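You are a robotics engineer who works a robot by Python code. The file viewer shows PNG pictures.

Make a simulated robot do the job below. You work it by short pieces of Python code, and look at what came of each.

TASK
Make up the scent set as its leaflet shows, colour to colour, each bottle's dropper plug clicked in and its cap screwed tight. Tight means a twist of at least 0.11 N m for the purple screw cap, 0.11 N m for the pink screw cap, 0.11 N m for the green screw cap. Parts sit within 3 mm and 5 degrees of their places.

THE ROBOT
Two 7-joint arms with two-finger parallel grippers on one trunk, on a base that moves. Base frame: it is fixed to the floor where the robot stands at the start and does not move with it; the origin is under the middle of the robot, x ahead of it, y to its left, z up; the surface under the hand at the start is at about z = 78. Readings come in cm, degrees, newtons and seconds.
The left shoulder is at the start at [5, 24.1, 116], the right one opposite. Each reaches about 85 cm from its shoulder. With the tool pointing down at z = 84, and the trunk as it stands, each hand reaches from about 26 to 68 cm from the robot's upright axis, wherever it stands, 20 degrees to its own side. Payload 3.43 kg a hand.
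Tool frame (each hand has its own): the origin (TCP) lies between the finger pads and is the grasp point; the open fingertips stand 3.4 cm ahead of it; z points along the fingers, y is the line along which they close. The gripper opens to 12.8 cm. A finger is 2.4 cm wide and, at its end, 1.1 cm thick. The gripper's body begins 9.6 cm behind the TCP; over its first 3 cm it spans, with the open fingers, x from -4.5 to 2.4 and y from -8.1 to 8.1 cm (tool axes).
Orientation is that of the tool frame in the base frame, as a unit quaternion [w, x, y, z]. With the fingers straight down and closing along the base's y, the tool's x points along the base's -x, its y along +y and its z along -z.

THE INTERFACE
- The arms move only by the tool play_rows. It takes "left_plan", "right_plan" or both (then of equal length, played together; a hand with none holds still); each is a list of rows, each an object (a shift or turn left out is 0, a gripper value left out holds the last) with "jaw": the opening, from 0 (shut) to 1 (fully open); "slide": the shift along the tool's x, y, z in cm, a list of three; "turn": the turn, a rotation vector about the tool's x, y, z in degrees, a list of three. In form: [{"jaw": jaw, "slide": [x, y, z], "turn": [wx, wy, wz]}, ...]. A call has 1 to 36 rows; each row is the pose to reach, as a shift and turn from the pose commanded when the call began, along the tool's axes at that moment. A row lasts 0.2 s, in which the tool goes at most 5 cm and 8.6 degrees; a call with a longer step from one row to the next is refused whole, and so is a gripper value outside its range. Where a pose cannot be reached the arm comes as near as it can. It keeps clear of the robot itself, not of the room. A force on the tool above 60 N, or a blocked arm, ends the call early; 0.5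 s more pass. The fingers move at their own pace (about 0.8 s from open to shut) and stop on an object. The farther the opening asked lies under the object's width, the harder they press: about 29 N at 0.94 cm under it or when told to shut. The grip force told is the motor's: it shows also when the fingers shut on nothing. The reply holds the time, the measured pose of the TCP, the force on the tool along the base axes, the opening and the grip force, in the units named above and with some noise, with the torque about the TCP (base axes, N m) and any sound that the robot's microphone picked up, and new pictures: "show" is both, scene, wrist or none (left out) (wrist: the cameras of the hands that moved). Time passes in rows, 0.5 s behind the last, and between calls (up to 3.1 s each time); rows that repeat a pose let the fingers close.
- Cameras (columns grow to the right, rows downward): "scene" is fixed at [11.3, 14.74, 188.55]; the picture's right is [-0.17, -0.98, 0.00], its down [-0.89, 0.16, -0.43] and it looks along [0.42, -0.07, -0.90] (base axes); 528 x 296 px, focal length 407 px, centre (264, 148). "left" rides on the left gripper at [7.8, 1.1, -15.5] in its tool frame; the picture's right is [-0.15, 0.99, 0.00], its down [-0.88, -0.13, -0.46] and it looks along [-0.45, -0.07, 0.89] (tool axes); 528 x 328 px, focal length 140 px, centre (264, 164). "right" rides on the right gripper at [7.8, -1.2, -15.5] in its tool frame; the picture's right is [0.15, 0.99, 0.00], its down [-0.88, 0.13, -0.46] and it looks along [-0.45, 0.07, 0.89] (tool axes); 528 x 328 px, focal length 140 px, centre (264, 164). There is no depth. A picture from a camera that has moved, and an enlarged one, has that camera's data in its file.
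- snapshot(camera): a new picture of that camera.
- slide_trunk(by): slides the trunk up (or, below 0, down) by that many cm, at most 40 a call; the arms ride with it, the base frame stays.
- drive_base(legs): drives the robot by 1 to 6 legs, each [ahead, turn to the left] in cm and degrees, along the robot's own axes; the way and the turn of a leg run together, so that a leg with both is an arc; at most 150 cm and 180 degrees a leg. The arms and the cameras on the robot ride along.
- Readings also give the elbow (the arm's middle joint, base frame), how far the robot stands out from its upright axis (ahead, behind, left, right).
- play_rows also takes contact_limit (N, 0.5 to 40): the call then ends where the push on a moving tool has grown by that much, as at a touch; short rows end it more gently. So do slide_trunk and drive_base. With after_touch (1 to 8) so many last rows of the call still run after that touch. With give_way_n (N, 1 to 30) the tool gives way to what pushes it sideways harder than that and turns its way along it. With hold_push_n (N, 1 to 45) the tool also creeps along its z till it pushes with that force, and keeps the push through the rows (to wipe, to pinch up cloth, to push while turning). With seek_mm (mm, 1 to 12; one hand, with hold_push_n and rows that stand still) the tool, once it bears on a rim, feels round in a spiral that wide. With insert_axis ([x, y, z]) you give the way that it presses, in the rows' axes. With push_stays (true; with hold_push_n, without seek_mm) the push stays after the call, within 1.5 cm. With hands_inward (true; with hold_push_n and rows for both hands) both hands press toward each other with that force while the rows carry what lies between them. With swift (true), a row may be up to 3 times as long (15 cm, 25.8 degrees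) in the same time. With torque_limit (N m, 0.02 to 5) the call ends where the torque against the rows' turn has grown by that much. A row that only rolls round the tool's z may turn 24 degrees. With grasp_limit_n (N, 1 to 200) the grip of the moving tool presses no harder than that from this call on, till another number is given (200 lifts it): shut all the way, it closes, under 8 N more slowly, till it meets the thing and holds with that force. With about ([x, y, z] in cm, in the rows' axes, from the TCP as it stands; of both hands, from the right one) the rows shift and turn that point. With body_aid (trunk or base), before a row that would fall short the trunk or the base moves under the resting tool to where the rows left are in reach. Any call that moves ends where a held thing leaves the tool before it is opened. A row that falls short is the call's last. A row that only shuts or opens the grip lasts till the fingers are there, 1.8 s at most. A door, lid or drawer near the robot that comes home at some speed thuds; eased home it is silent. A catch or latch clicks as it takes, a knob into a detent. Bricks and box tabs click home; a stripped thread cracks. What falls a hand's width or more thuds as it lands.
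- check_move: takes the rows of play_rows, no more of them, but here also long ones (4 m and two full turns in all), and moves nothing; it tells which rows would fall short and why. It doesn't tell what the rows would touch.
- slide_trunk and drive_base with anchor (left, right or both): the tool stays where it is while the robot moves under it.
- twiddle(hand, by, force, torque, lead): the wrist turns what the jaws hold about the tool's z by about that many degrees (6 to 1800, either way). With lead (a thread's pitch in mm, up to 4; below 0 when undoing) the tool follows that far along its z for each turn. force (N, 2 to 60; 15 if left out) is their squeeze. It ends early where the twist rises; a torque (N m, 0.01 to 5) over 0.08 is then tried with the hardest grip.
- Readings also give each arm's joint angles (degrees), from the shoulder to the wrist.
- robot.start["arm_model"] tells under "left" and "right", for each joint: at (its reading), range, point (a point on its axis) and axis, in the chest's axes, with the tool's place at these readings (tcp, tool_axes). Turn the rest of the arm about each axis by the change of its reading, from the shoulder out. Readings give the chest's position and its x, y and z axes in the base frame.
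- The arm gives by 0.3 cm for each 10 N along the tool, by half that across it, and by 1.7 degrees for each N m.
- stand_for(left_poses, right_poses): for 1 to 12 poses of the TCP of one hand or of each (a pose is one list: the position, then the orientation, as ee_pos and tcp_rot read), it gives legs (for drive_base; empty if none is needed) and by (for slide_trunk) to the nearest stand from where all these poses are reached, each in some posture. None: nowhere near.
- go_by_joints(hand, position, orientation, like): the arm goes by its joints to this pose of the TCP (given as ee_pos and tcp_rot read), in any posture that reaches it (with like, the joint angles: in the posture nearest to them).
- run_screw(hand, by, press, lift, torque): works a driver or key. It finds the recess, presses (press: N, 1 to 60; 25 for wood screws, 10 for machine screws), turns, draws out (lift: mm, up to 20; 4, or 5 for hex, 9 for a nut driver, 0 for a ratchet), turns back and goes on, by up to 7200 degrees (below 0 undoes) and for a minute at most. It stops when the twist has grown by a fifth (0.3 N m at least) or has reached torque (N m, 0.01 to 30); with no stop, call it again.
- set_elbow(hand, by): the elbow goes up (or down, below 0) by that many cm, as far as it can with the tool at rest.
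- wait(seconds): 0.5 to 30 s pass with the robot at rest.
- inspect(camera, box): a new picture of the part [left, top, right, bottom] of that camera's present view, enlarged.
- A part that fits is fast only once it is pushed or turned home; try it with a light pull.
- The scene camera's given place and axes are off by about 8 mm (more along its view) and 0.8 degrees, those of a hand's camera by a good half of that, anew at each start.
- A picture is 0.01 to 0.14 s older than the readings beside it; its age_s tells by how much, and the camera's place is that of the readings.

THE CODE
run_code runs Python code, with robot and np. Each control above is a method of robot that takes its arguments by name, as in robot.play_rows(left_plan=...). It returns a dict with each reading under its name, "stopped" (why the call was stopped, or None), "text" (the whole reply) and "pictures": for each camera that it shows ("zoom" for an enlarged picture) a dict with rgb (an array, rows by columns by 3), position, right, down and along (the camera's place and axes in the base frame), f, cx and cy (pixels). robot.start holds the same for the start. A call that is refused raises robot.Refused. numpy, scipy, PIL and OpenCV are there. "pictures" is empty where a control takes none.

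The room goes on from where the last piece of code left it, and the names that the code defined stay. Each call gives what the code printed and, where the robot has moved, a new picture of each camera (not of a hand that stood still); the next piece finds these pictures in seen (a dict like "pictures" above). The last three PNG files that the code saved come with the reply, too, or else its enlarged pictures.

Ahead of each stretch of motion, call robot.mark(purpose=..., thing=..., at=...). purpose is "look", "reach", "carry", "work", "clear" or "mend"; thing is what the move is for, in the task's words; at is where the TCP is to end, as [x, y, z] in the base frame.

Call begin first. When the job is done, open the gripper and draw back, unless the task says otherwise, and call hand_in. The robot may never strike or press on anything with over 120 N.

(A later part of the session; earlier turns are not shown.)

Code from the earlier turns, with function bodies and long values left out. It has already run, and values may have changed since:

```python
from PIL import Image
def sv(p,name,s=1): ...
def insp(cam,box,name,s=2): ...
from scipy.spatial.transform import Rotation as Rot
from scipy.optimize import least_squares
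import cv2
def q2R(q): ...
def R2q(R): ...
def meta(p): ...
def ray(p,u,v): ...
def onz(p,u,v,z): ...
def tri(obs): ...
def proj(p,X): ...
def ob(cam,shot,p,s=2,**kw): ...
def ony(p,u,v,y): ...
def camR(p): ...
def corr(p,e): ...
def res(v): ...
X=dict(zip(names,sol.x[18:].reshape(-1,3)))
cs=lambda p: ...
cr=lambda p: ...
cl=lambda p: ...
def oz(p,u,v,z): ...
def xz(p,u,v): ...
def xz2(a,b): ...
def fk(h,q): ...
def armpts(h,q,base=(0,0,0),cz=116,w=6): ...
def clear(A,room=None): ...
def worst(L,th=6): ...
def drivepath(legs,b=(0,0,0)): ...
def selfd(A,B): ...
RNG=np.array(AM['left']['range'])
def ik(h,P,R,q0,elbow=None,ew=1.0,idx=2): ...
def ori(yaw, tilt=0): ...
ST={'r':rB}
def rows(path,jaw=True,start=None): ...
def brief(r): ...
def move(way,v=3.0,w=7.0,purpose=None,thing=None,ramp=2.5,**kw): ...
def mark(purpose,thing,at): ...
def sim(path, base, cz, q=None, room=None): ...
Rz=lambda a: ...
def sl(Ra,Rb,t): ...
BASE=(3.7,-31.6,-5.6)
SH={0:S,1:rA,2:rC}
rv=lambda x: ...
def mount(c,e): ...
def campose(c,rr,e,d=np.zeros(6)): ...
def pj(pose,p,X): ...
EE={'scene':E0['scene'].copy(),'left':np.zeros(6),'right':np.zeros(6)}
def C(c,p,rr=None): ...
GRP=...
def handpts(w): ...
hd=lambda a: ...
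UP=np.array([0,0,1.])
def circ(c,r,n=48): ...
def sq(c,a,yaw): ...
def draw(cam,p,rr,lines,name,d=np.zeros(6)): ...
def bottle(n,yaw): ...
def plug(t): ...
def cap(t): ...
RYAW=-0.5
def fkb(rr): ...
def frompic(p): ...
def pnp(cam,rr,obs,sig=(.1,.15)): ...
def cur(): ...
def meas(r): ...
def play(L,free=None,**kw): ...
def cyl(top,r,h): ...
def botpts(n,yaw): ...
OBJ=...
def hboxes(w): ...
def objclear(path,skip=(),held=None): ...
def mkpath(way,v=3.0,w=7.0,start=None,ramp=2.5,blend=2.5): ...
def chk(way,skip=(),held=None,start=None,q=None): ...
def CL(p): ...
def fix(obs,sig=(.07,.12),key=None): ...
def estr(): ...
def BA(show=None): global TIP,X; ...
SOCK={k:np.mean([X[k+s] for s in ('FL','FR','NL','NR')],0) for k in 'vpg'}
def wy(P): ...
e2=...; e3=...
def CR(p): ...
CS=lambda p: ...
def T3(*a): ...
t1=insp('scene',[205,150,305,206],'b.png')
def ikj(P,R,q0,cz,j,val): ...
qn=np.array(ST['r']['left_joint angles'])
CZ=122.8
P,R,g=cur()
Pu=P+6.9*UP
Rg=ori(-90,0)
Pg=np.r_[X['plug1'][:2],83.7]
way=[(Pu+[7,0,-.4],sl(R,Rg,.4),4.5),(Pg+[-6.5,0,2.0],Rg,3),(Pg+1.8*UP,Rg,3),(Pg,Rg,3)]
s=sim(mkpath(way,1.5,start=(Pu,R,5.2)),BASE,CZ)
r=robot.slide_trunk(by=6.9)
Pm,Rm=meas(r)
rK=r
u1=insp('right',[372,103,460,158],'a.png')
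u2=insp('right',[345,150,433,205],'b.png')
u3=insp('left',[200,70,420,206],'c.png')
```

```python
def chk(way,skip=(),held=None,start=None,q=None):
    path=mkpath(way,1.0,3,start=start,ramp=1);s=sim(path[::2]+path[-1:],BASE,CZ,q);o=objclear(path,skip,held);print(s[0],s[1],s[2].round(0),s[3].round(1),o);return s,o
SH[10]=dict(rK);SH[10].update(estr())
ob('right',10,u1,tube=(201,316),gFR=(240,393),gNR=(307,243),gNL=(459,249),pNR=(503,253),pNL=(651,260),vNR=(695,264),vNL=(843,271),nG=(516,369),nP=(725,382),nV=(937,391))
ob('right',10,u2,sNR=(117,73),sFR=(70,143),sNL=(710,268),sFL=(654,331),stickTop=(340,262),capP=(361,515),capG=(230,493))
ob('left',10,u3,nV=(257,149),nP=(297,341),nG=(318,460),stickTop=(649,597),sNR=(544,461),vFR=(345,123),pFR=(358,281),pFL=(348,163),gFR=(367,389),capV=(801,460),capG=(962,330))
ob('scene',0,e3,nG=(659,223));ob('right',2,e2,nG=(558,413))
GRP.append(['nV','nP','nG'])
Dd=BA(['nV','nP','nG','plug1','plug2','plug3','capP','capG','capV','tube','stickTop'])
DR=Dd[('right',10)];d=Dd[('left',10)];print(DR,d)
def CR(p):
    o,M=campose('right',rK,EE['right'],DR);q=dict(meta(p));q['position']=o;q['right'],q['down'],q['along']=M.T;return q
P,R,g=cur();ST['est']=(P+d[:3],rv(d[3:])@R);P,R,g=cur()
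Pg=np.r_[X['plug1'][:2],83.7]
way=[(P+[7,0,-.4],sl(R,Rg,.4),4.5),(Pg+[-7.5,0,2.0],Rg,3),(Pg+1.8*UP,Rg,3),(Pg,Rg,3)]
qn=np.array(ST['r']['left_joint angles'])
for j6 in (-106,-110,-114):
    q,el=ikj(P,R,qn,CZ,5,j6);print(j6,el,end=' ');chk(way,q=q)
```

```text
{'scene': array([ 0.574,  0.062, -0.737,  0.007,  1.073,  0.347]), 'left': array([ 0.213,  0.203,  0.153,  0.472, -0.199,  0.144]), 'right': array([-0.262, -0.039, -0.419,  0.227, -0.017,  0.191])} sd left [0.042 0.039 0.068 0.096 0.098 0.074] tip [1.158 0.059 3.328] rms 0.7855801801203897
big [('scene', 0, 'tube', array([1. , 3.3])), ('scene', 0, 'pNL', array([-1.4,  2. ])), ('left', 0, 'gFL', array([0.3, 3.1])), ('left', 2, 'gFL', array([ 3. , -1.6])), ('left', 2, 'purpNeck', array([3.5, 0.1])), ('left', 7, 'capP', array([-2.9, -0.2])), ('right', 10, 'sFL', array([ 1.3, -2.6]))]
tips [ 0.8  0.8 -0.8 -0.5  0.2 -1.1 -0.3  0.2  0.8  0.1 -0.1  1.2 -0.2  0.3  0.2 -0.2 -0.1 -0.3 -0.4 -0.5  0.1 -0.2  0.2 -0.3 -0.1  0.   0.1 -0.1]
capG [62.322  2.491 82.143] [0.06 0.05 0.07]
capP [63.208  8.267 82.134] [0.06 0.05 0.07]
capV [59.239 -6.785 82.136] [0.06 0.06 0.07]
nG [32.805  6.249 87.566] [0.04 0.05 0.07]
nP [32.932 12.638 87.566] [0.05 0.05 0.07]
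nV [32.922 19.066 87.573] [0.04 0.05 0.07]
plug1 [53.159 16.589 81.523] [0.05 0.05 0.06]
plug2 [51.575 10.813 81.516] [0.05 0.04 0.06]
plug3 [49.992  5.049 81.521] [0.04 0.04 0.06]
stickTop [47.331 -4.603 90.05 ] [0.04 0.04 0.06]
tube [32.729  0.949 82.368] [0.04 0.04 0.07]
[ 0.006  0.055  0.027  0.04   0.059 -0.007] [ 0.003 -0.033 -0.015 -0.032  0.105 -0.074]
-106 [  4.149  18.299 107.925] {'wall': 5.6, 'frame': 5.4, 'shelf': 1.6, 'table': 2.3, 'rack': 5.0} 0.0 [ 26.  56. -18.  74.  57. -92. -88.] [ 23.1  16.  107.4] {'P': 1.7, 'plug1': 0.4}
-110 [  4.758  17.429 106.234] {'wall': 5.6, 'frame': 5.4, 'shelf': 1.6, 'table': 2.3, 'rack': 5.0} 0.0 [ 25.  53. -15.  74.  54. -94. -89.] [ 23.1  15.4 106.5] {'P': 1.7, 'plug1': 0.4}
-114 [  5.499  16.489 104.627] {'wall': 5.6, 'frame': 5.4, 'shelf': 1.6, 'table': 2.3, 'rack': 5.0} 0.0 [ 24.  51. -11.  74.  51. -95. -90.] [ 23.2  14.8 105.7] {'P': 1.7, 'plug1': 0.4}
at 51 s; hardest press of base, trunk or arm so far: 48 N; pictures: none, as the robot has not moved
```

```python
mark('reach','first dropper plug',Pg)
r=robot.set_elbow(hand='left',by=-5);ST['r']=r;brief(r)
s,o=chk(way)
assert s[0].get('shelf',9)>1.2 and s[3][2]<110
r=move(way,3,purpose='reach',thing='first dropper plug');rL=r
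v1=insp('left',[215,125,303,180],'a.png');v2=insp('right',[365,150,453,205],'b.png');v3=insp('left',[180,90,340,205],'c.png')
```

```text
clock: 51.5 | ee_pos: [33.0, 13.54, 93.12] | ft_force: [0.0, -0.4, 0.0] | torque: [0.0, -0.01, 0.02] | grip_width: 5.22 | grasp_force: 0.2 | joint angles: [-29.5, 48.9, 49.3, 107.1, 85.1, -112.0, -90.4] | elbow: [4.89, 16.69, 105.4] | cz 122.74
   yaw -90.1 z axis [-0.002 -0.424 -0.906]
{'wall': 5.6, 'frame': 5.4, 'shelf': 1.6, 'table': 2.3, 'rack': 5.0} 0.0 [ 25.  52. -13.  74.  53. -95. -90.] [ 23.2  15.1 106.1] {'P': 1.7, 'plug1': 0.4}
clock: 54.2 | ee_pos: [53.07, 16.5, 83.73] | ft_force: [-0.6, 0.3, -0.3] | torque: [-0.02, -0.02, 0.0] | grip_width: 3.01 | grasp_force: 0.1 | joint angles: [27.5, 57.5, -22.4, 73.5, 60.3, -90.0, -86.9] | elbow: [23.02, 16.46, 108.28] | left joints allow a turn about the tool's z of: [90.0, -320.0] | cz 122.78
   yaw -90.1 z axis [-0.    -0.003 -1.   ]
   est [53.112 16.542 83.716]
at 54 s; hardest press of base, trunk or arm so far: 48 N; pictures: scene, left, a.png, b.png, c.png
```

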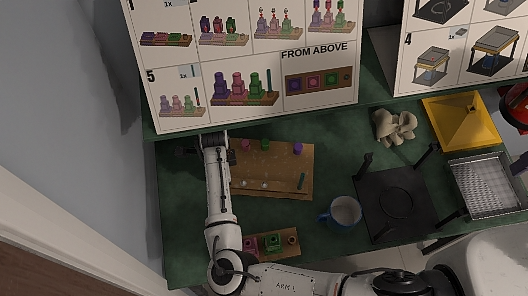

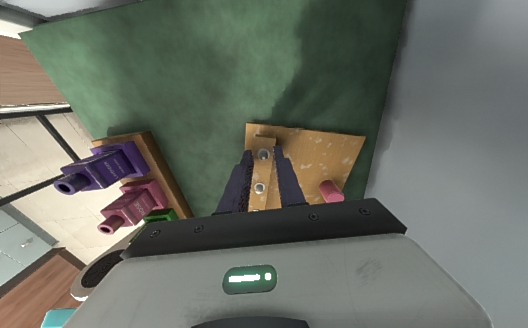

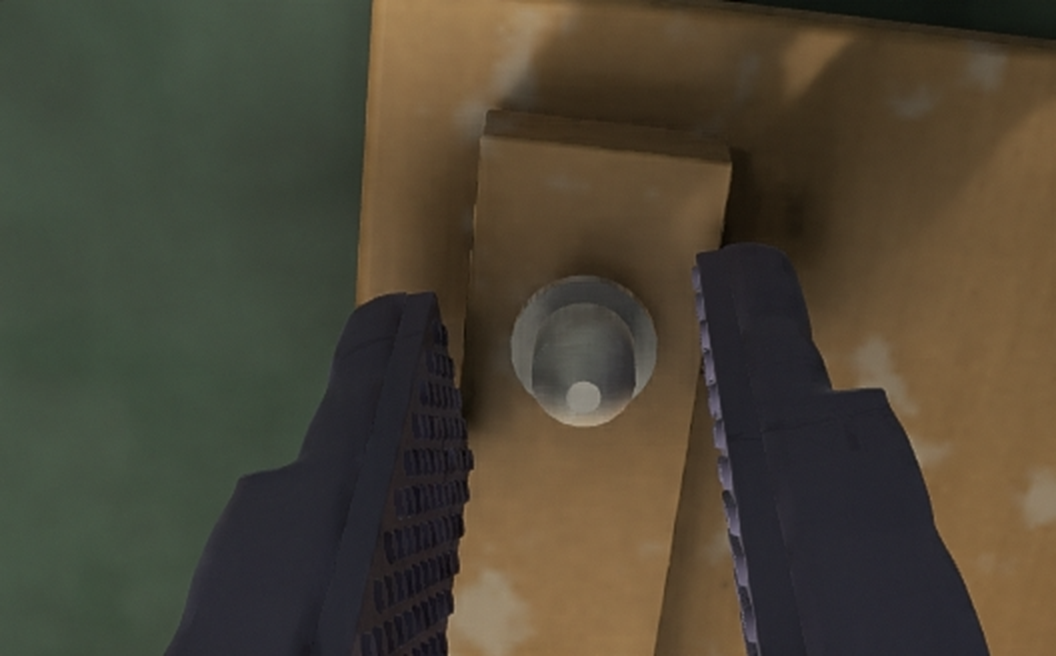

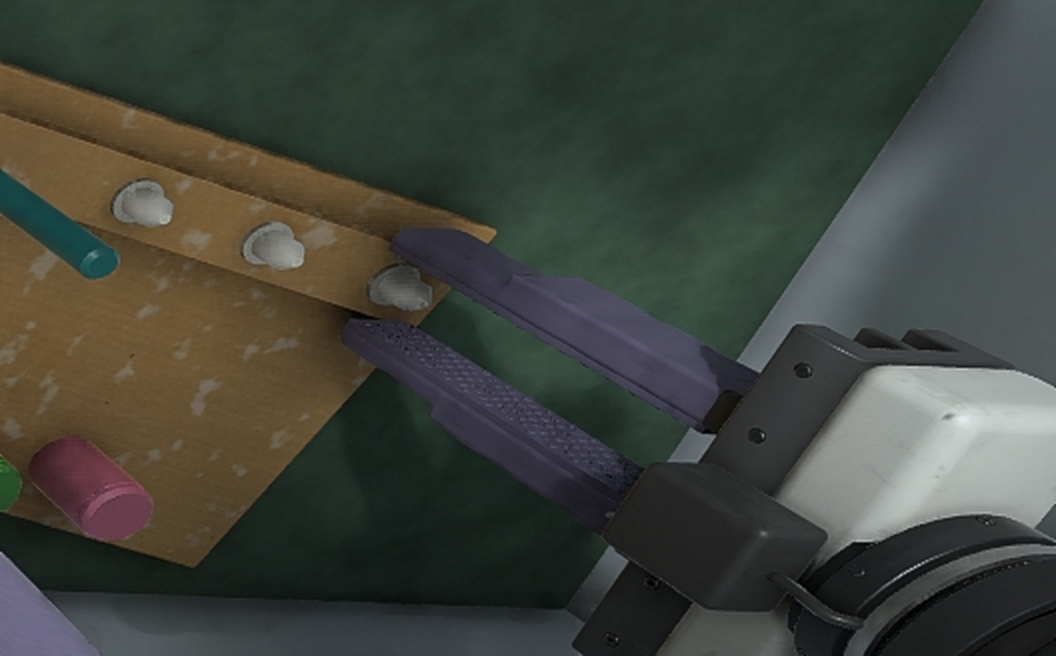

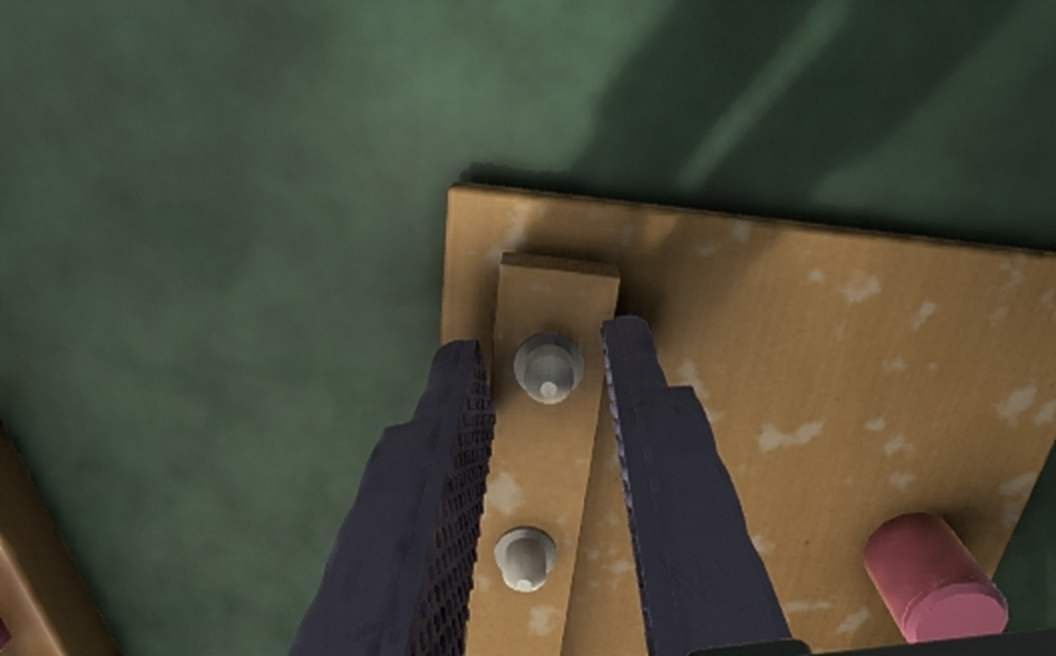

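```python
fix([(v1,'plug1',(583,397)),(v1,'sNL',(480,135)),(v1,'sFL',(732,163)),(v3,'plug2',(524,585)),(v3,'capP',(958,615))],key=11)
P,R,g=cur();print(P,R.T@(X['plug1']-P))
def tipl(P,R,w,z=3.33): return [P+np.array([[1.17,s*w/2,-3],[1.17,s*w/2,z],[-1.17,s*w/2,z],[-1.17,s*w/2,-3]])@R.T for s in (-1,1)]
L=tipl(P,R,g+.12)+plug(X['plug1'])
draw('left',v1,estr(),L,'a.png');draw('right',v2,rK,L,'b.png',DR)
```

```text
pnp [-0.001  0.008  0.011 -0.059 -0.065 -0.074] [-0.1 -0.6  1.4 -0.3 -1.8  0.4  0.2  0.1  0.2  5.2 -0.   0.1  0.2 -0.5 -0.5 -0.6]
[53.11  16.551 83.728] [0.044 0.046 2.204]
at 54 s; hardest press of base, trunk or arm so far: 48 N; pictures: a.png, b.png
```

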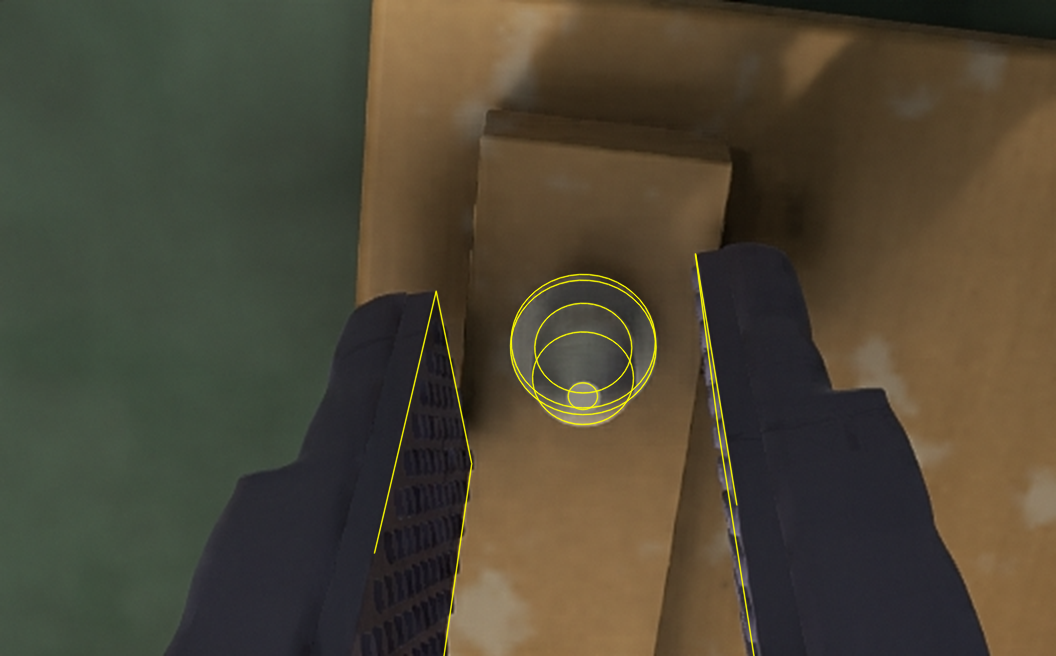

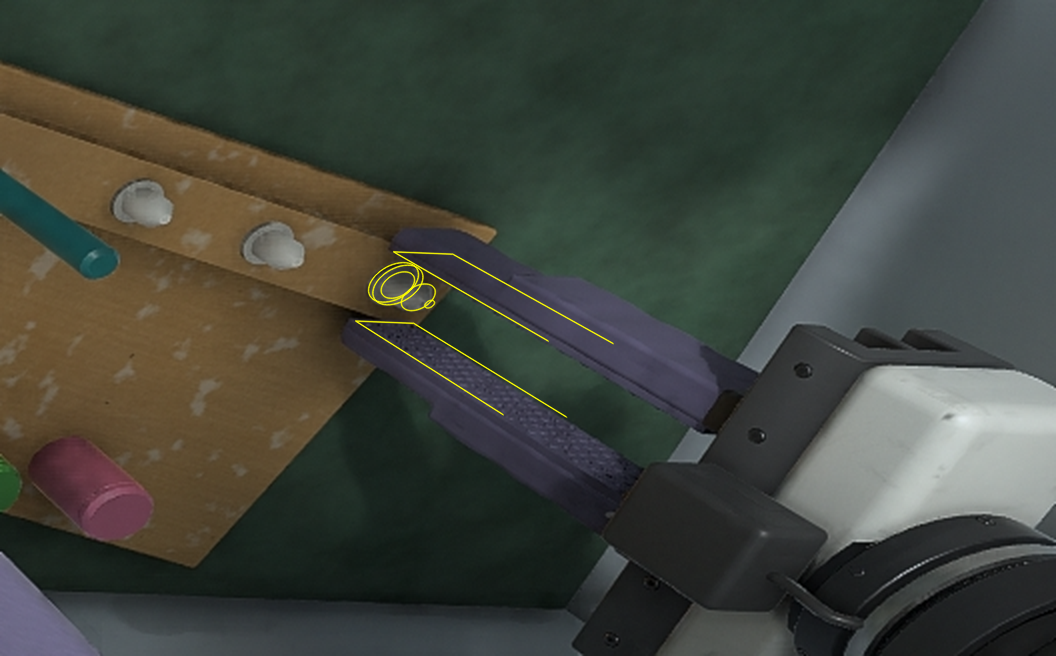

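```python
def take_plug(pl,nk,name):
    P,R,g=cur();t=R.T@(X[pl]-P);sh=[float(t[0]),float(t[1]),float(t[2]-2.1)]
    Ph=X[nk]+(0.5+1.1+1.62+2.1)*UP;Rp=ori(-90)
    def wy(P): return [(P+1.9*UP,R),(np.r_[45.3,P[1]+.3*(Ph[1]-P[1]),P[2]+2.1],Rp),(Ph+[5.5,0,.4],Rp),(Ph,Rp)]
    s,o=chk(wy(P+R@sh),(pl,),start=(P+R@sh,R,1.2))
    assert s[0].get('shelf',9)>1.2 and s[0].get('handle',9)>2 and min(o.values(),default=9)>.6
    mark('reach',name,P+R@sh)
    r=play([{'slide':sh,'jaw':2.2/12.8},{'slide':sh,'jaw':0}])
    assert .8<r['left_grip_width']<1.4
    P,R,g=cur()
    path=[(P+z*UP,R,g) for z in (.3,.9)]+mkpath(wy(P),2.6,start=(P+.9*UP,R,g))
    L=rows(path,False);assert 'every row' in robot.check_move(left_plan=L)['text']
    print(np.array([p[0]-P for p in path[:6]]))
    mark('carry',name,Ph);OBJ.pop(pl,None);return play(L)
r=take_plug('plug1','nV','first dropper plug')
v1=insp('left',[220,120,308,175],'a.png');v2=insp('right',[400,105,488,160],'b.png');v3=insp('left',[180,90,350,205],'c.png')
```

```text
{'frame': 5.6, 'shelf': 1.5, 'table': 2.7, 'rack': 5.5} 0.0 [ -40.   54.   51.  117.   68. -106.  -87.] [  3.8  18.8 108.9] {'V': 2.0}
clock: 54.7 | ee_pos: [53.08, 16.53, 83.71] | ft_force: [1.3, -0.4, 1.9] | torque: [-0.01, 0.03, 0.01] | grip_width: 1.11 | grasp_force: 28.5 | joint angles: [27.5, 57.5, -22.4, 73.4, 60.3, -89.9, -87.0] | elbow: [22.98, 16.1, 108.3] | left joints allow a turn about the tool's z of: [90.0, -320.0] | cz 122.78
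   yaw -90.1 z axis [ 0.001 -0.001 -1.   ]
   est [53.156 16.594 83.624]
[[ 0.     0.     0.3  ]
 [ 0.     0.     0.9  ]
 [ 0.     0.     1.416]
 [-1.109  0.105  1.879]
 [-3.629  0.343  1.992]
 [-6.175  0.59   2.107]]
clock: 57.9 | ee_pos: [33.03, 18.98, 92.9] | ft_force: [0.5, -0.4, 0.1] | torque: [-0.02, -0.03, -0.01] | grip_width: 1.11 | grasp_force: 29.1 | joint angles: [-43.0, 55.9, 52.3, 116.6, 69.6, -103.7, -86.0] | elbow: [3.4, 19.55, 110.19] | left joints allow a turn about the tool's z of: [90.0, -260.0] | cz 122.7
   yaw -90.1 z axis [ 0.001 -0.001 -1.   ]
   est [32.978 19.025 92.895]
at 58 s; hardest press of base, trunk or arm so far: 48 N; pictures: scene, left, a.png, b.png, c.png
```

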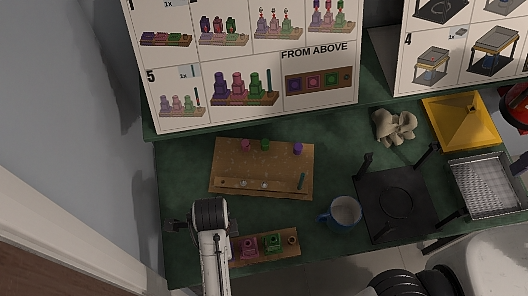

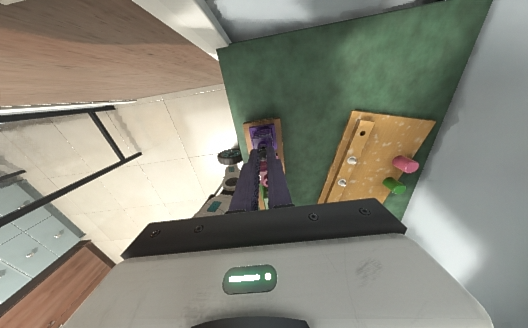

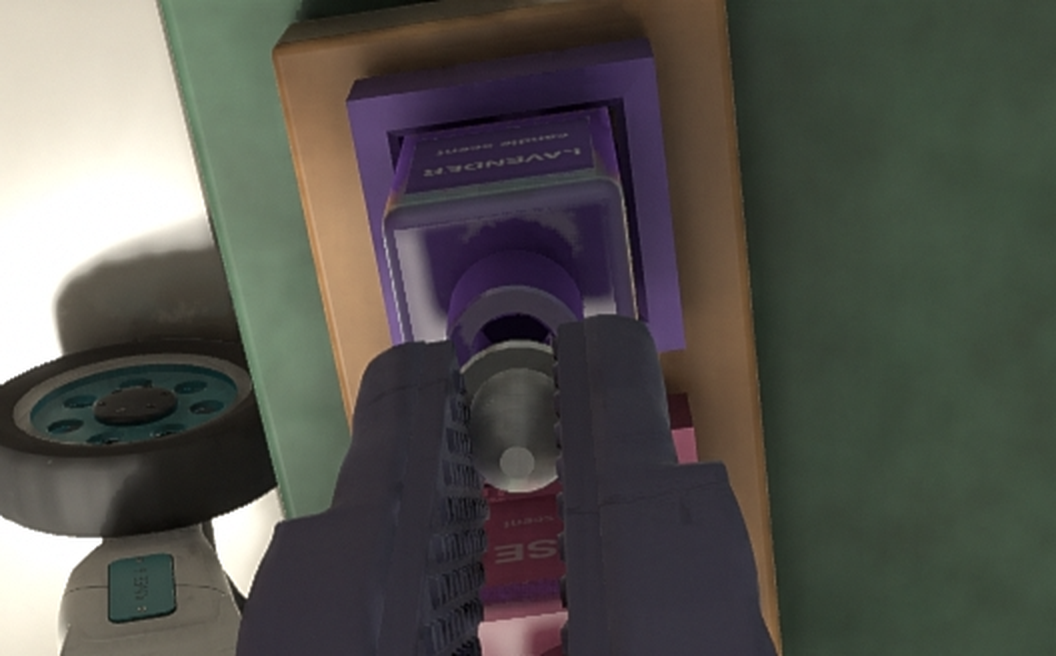

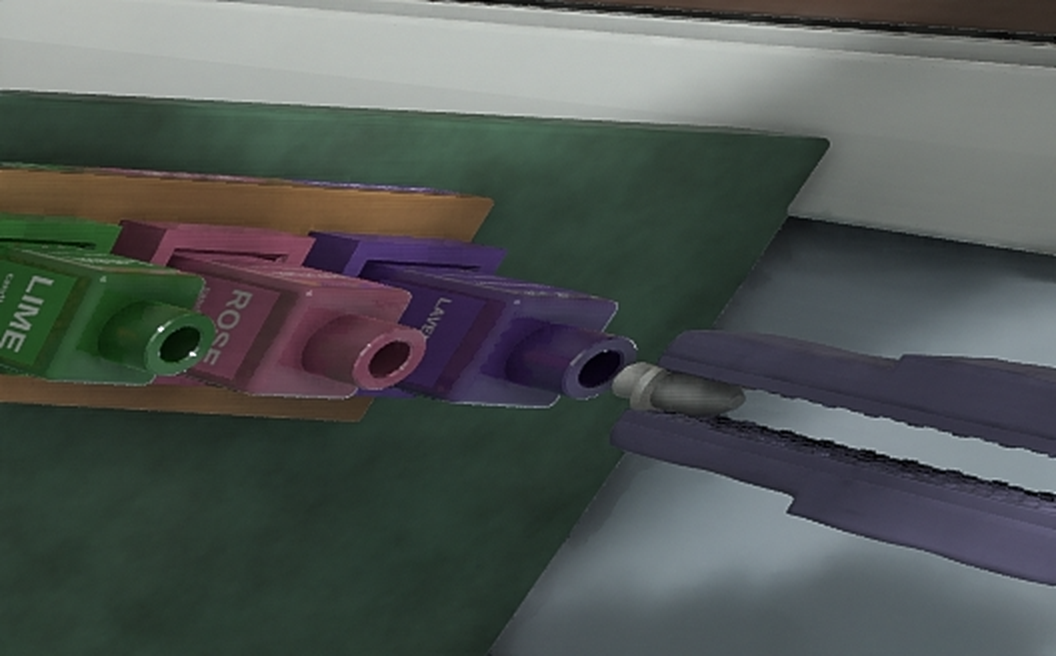

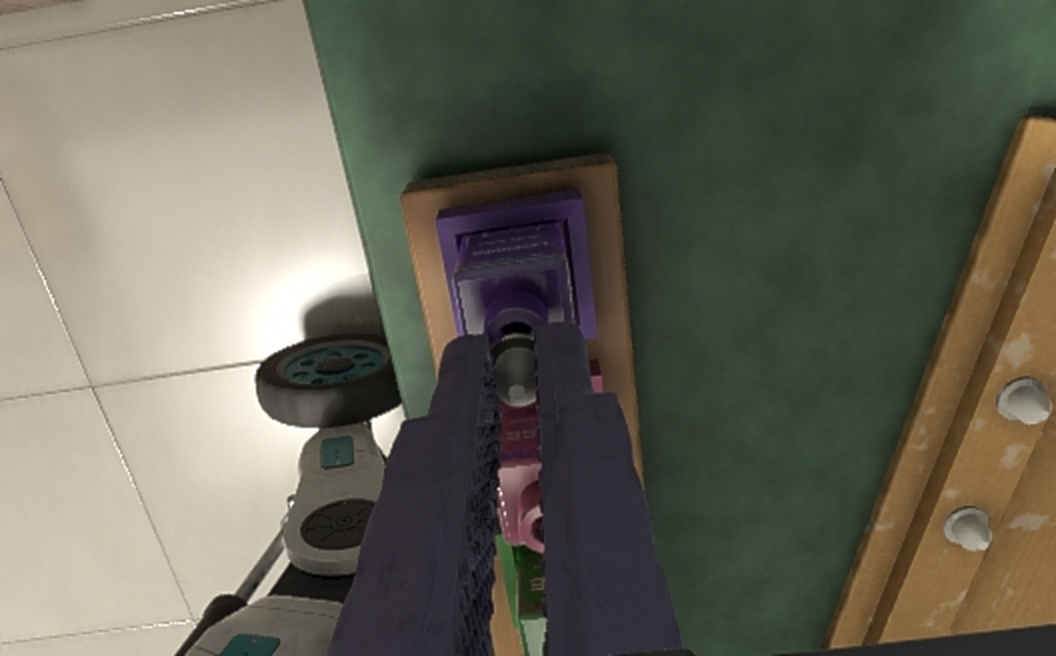

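```python
rM=r
fix([(v1,'vNL',(346,101)),(v1,'vFL',(655,57)),(v1,'vFR',(686,349)),(v1,'pFL',(694,427)),(v3,'plug2',(1044,414)),(v3,'plug3',(982,543))],key=12)
P,R,g=cur()
def intool(p,u,v,z):
    m,M=mount('left',EE['left']);d=M@[(u/2+.25-p['cx'])/p['f'],(v/2+.25-p['cy'])/p['f'],1];return m+d*(z-m[2])/d[2]
pt=intool(v1,516,461,2.1);print(pt,P+R@pt-X['nV'])
def plug2(t): return [circ(t,.17),circ(t-.5*UP,.6),circ(t-1.42*UP,.9),circ(t-1.62*UP,.9),circ(t-2.6*UP,.48)]
L=plug2(P+R@pt)+[circ(X['nV'],.92),circ(X['nV'],.54)]
def draw(cam,p,rr,lines,name,d=np.zeros(6),crop=None,s=2):
    h,w=p['rgb'].shape[:2];im=np.ascontiguousarray(np.array(Image.fromarray(p['rgb']).resize((s*w,s*h),Image.LANCZOS)));cp=campose(cam,rr,EE[cam],d)
    if crop: im=(255*(im/255)**.65).astype(np.uint8)
    for L in lines: cv2.polylines(im,[np.round((s*pj(cp,p,L)-.5)*16).astype(np.int32)],False,(255,255,0),1,cv2.LINE_AA,4)
    im=Image.fromarray(im)
    if crop:
        c=s*pj(cp,p,np.vstack(lines)).mean(0);im=im.crop((int(c[0]-400),int(c[1]-330),int(c[0]+400),int(c[1]+330)))
    im.save(name)
draw('left',v1,estr(),L,'a.png',crop=1,s=5);draw('right',v2,rK,L,'b.png',DR,crop=1,s=7)
```

```text
pnp [-0.03  -0.083  0.036 -0.13  -0.046 -0.045] [ 0.4  0.3 -0.6 -0.3 -0.1 -0.2  0.1 -0.2 -0.7  0.5  1.4  1.5 -0.4 -1.2  0.5 -1.1 -0.4 -0.4]
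[ 0.031 -0.035  2.1  ] [-0.005 -0.099  3.258]
at 58 s; hardest press of base, trunk or arm so far: 48 N; pictures: a.png, b.png
```

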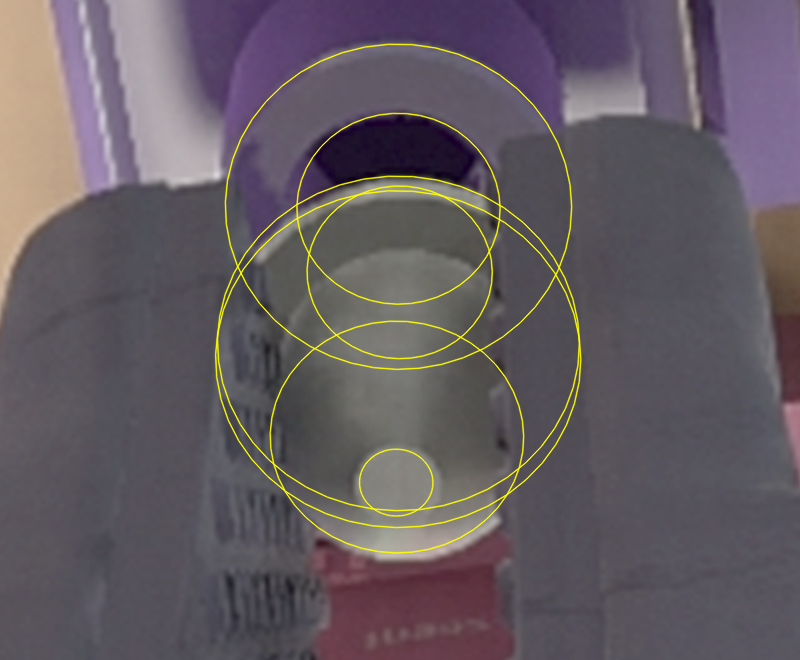

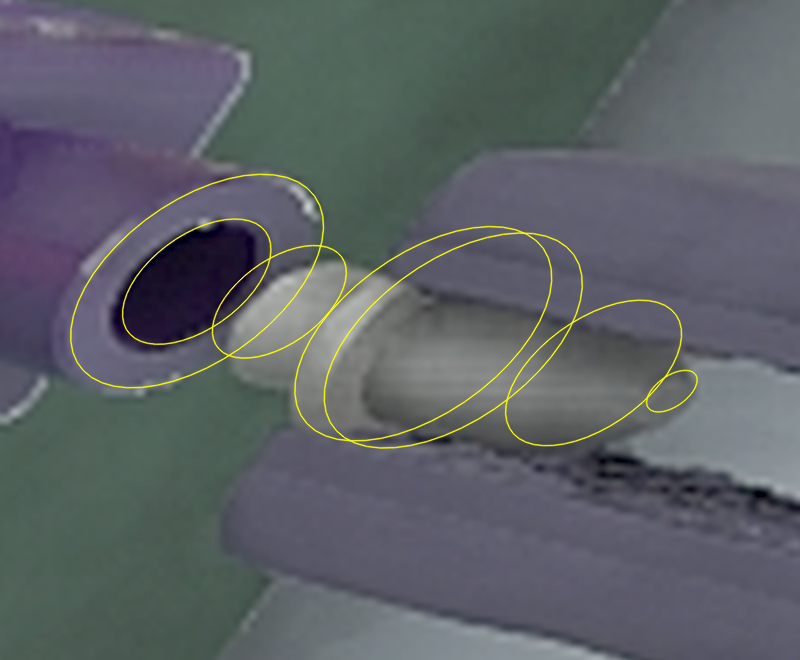

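```python
P,R,g=cur();P1=P+[0,.075,0];Phov=P.copy()
r=move([(P1-.4*UP,R),(P1-1.9*UP,R)],v=.35,ramp=1.2,purpose='carry',thing='first dropper plug',contact_limit=5)
print('drop',P-cur()[0])
v1=insp('left',[220,120,308,175],'a.png');v2=insp('right',[400,105,488,160],'b.png')
```

```text
clock: 60.1 | ee_pos: [32.94, 19.06, 91.24] | ft_force: [-1.3, 1.3, 1.3] | torque: [0.06, 0.1, 0.01] | grip_width: 1.11 | grasp_force: 28.4 | joint angles: [-43.0, 55.4, 49.6, 115.5, 68.1, -101.3, -86.4] | elbow: [3.11, 18.95, 109.76] | left joints allow a turn about the tool's z of: [90.0, -260.0] | heard: snap | stopped in row 7 (left hand): the force on the tool changed by as much as was asked; the commanded pose now lies on the row's line, as far along as the tool got | cz 122.7
   yaw -89.8 z axis [-0.004 -0.001 -1.   ]
   est [32.955 19.024 91.249]
drop [-0.006 -0.081  1.682]
at 60 s; hardest press of base, trunk or arm so far: 48 N; pictures: scene, left, a.png, b.png
```

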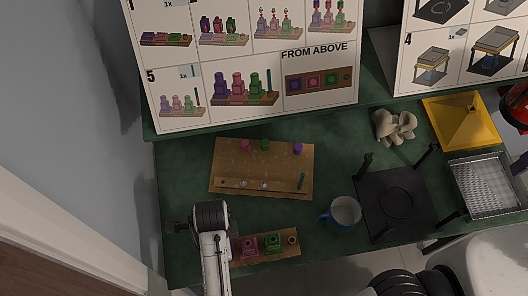

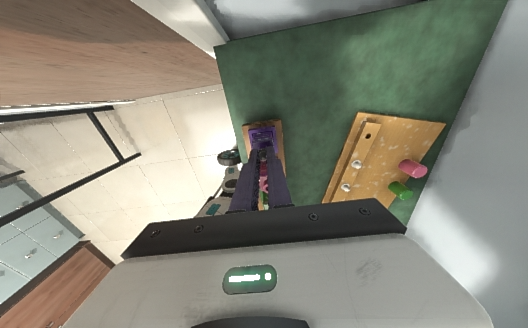

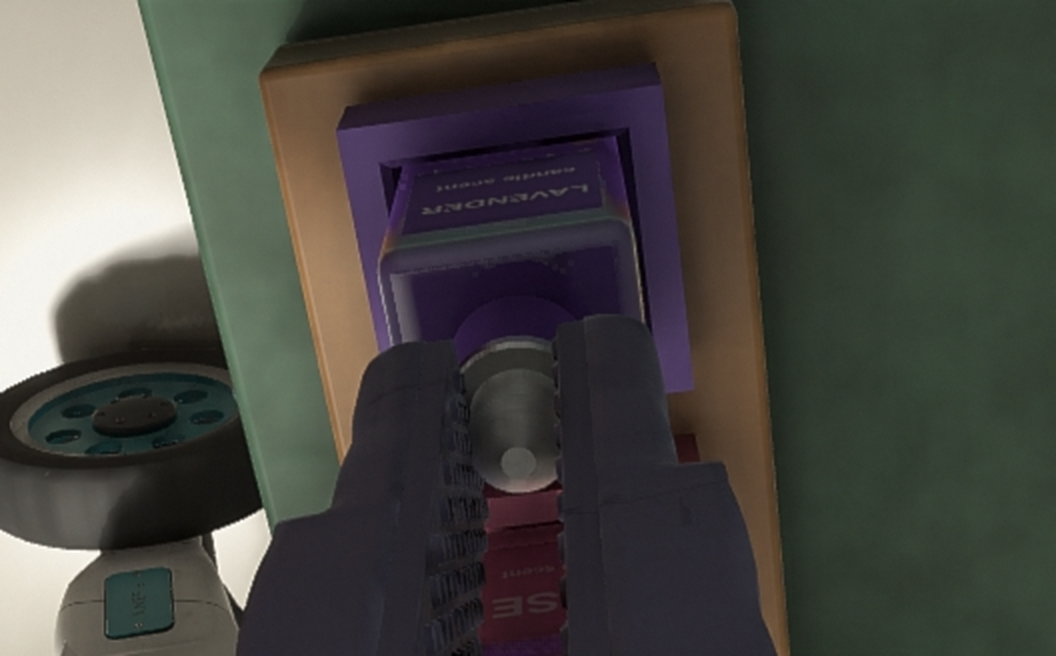

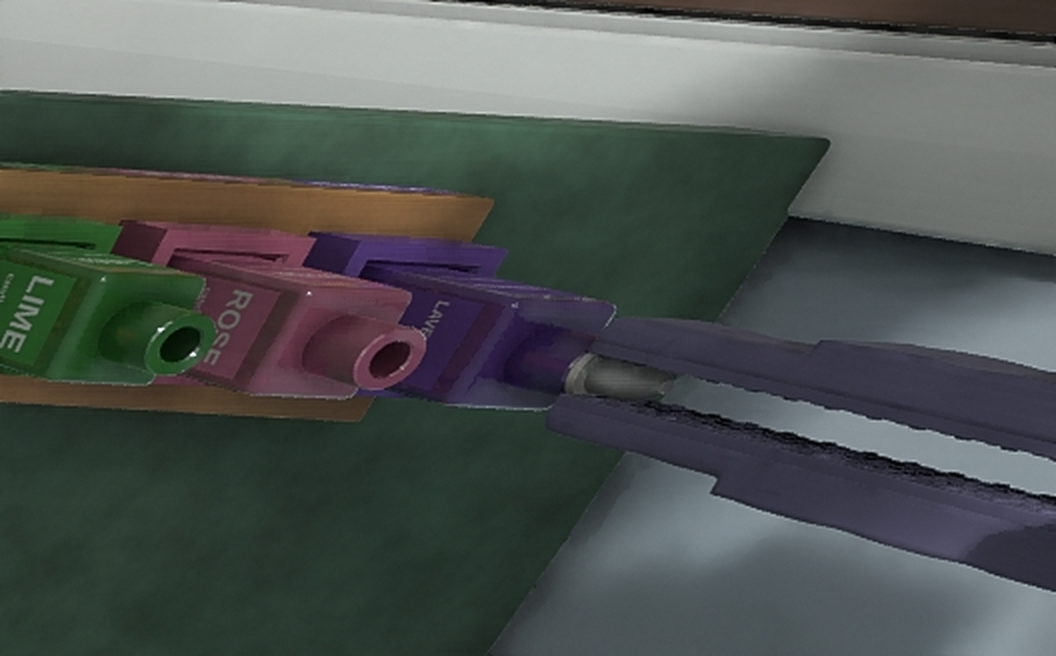

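```python
P,R,g=cur();mark('work','first dropper plug',P+.4*UP)
r=play([{'slide':[0,0,.15]},{'slide':[0,0,.3]},{'slide':[0,0,0]},{'slide':[0,0,-.4]}])
v4=insp('left',[220,120,308,175],'a.png');v5=insp('right',[400,105,488,160],'b.png')
```

```text
clock: 61.2 | ee_pos: [32.96, 19.09, 91.53] | ft_force: [0.2, 0.0, -0.6] | torque: [0.02, 0.01, 0.03] | grip_width: 1.11 | grasp_force: 28.9 | joint angles: [-43.1, 55.3, 50.2, 115.7, 68.3, -101.6, -86.6] | elbow: [3.07, 18.9, 109.65] | left joints allow a turn about the tool's z of: [90.0, -260.0] | cz 122.69
   yaw -90.0 z axis [ 0.001 -0.001 -1.   ]
   est [32.956 19.026 91.648]
at 61 s; hardest press of base, trunk or arm so far: 48 N; pictures: scene, a.png, b.png
```

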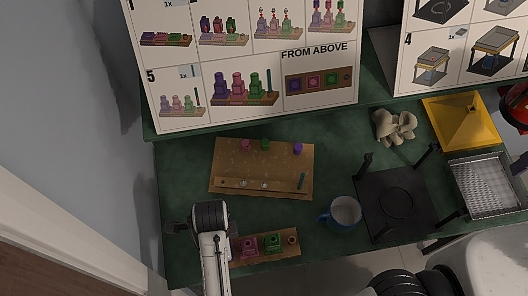

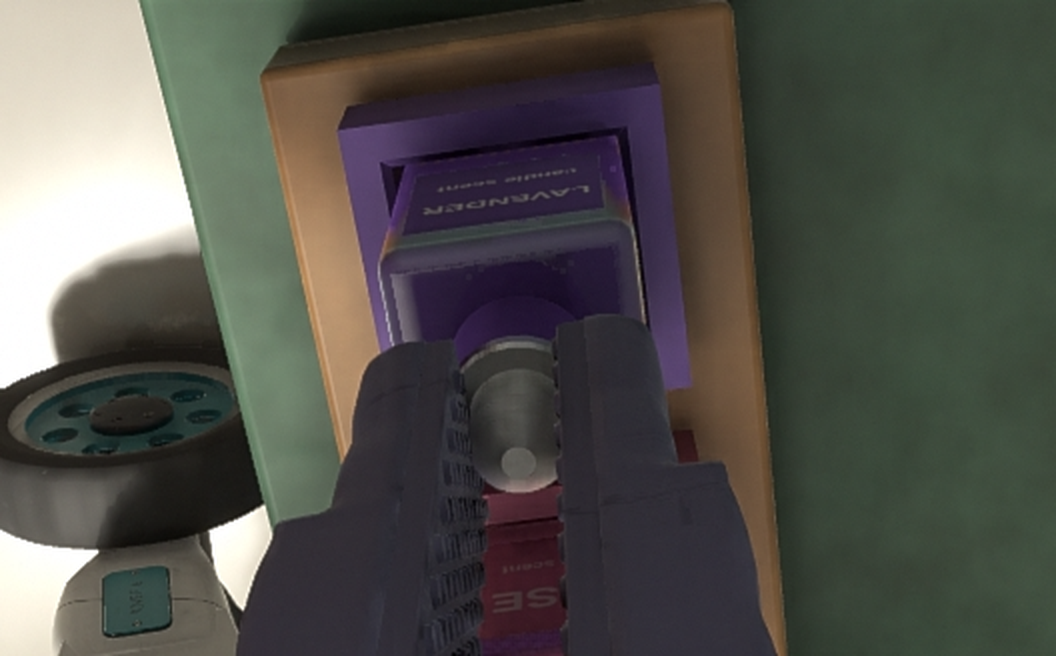

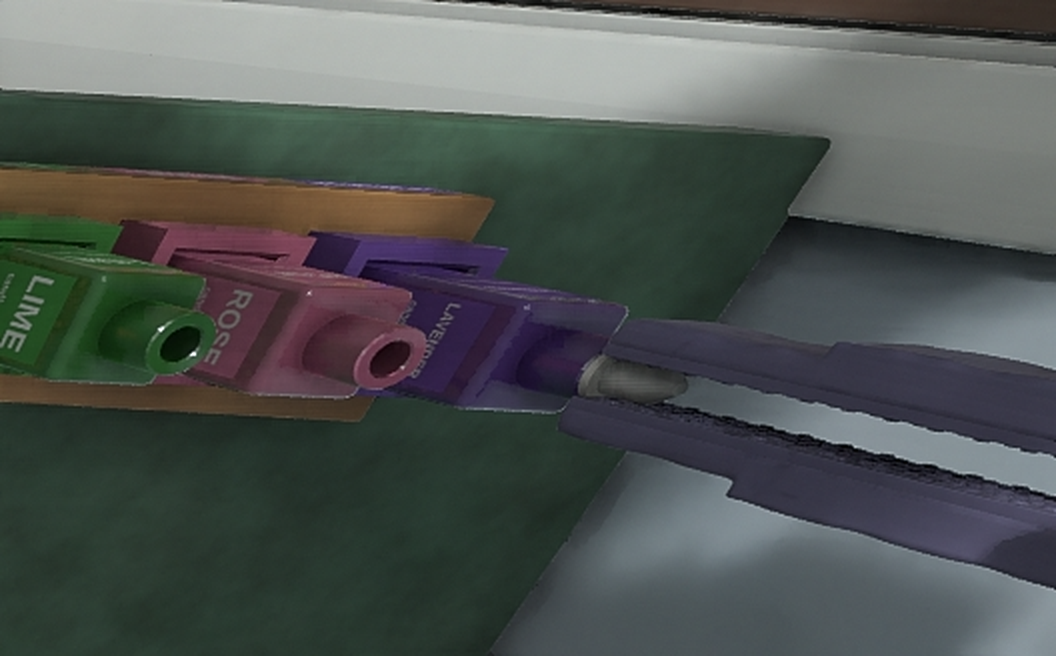

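```python
def qel(P,R,z,q=None):
    Rb=Rz(BASE[2]);o=np.array([BASE[0],BASE[1],CZ]);return ik('left',Rb.T@(P-o),Rb.T@R,np.array(ST['r']['left_joint angles'] if q is None else q),z-CZ)[0]
def reach_under(way,name,jaw0,minshelf=1.2,mino=.35):
    P,R,g=cur();ez=ST['r']['left_elbow'][2]
    s,o=chk(way,start=(P,R,jaw0),q=qel(P,R,ez+1.8))
    mark('reach',name,way[-1][0])
    if s[0].get('shelf',9)<minshelf or s[3][2]>113:
        r=robot.set_elbow(hand='left',by=-6);ST['r']=r;brief(r)
        s,o=chk(way,start=(P,R,jaw0),q=qel(P,R,r['left_elbow'][2]+1.8))
    assert s[0].get('shelf',9)>minshelf and s[3][2]<113 and min(o.values(),default=9)>mino
    return move(way,3)
def to_plug(pl,name,prev):
    P,R,g=cur();mark('clear',prev,P-.37*UP)
    play([{'slide':[0,0,.37]},{'slide':[0,0,.37],'jaw':3/12.8}])
    P,R,g=cur();Rg=ori(-90);Pg=X[pl]+2.12*UP
    way=[(P+2.9*UP,R),(P+[6,0,2.4],Rg),(np.r_[44.5,Pg[1]+.2*(P[1]-Pg[1]),Pg[2]+2.6],Rg),(Pg+1.9*UP,Rg),(Pg,Rg)]
    return reach_under(way,name,3)
OBJ['pV']=cyl(X['nV']+1.62*UP,.7,1.6)
r=to_plug('plug2','second dropper plug','first dropper plug')
v1=insp('left',[215,125,303,180],'a.png');v2=insp('right',[365,150,453,205],'b.png');v3=insp('left',[180,70,390,205],'c.png')
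```

```text
clock: 62.0 | ee_pos: [32.97, 19.0, 91.28] | ft_force: [-0.7, -0.1, 0.8] | torque: [-0.02, 0.02, 0.01] | grip_width: 3.01 | grasp_force: 0.1 | joint angles: [-43.1, 55.2, 49.8, 115.5, 68.0, -101.2, -86.7] | elbow: [3.07, 18.9, 109.65] | left joints allow a turn about the tool's z of: [90.0, -260.0] | cz 122.7
   yaw -90.0 z axis [ 0.001 -0.001 -1.   ]
   est [32.955 19.024 91.278]
{'frame': 5.6, 'shelf': 0.4, 'table': 2.2, 'rack': 4.9} 0.0 [-66. 125.  20.  86. 114. -43. -73.] [ 30.7  15.2 128.5] {'V': 1.0, 'plug2': 0.5, 'pV': 0.8}
clock: 62.9 | ee_pos: [32.96, 18.99, 91.26] | ft_force: [-0.5, -0.1, 0.3] | torque: [0.02, 0.0, -0.02] | grip_width: 3.01 | grasp_force: 0.2 | joint angles: [-27.6, 46.2, 46.6, 115.5, 57.9, -113.3, -93.2] | elbow: [5.02, 15.88, 104.18] | cz 122.72
   yaw -90.0 z axis [ 0.003 -0.003 -1.   ]
{'frame': 5.6, 'shelf': 1.6, 'table': 2.2, 'rack': 4.9} 0.0 [ 19.  49. -11.  86.  51. -98. -81.] [ 21.9  14.2 104.1] {'V': 1.0, 'plug2': 0.5, 'pV': 0.8}
clock: 65.7 | ee_pos: [51.48, 11.11, 83.73] | ft_force: [0.5, 0.6, 0.5] | torque: [-0.01, -0.02, 0.0] | grip_width: 3.01 | grasp_force: 0.0 | joint angles: [22.8, 56.9, -21.7, 85.9, 59.3, -92.1, -76.1] | elbow: [22.02, 16.23, 107.3] | left joints allow a turn about the tool's z of: [100.0, -320.0] | cz 122.7
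   yaw -89.8 z axis [-0.001  0.001 -1.   ]
   est [51.526 10.958 83.685]
at 66 s; hardest press of base, trunk or arm so far: 48 N; pictures: scene, left, a.png, b.png, c.png
```

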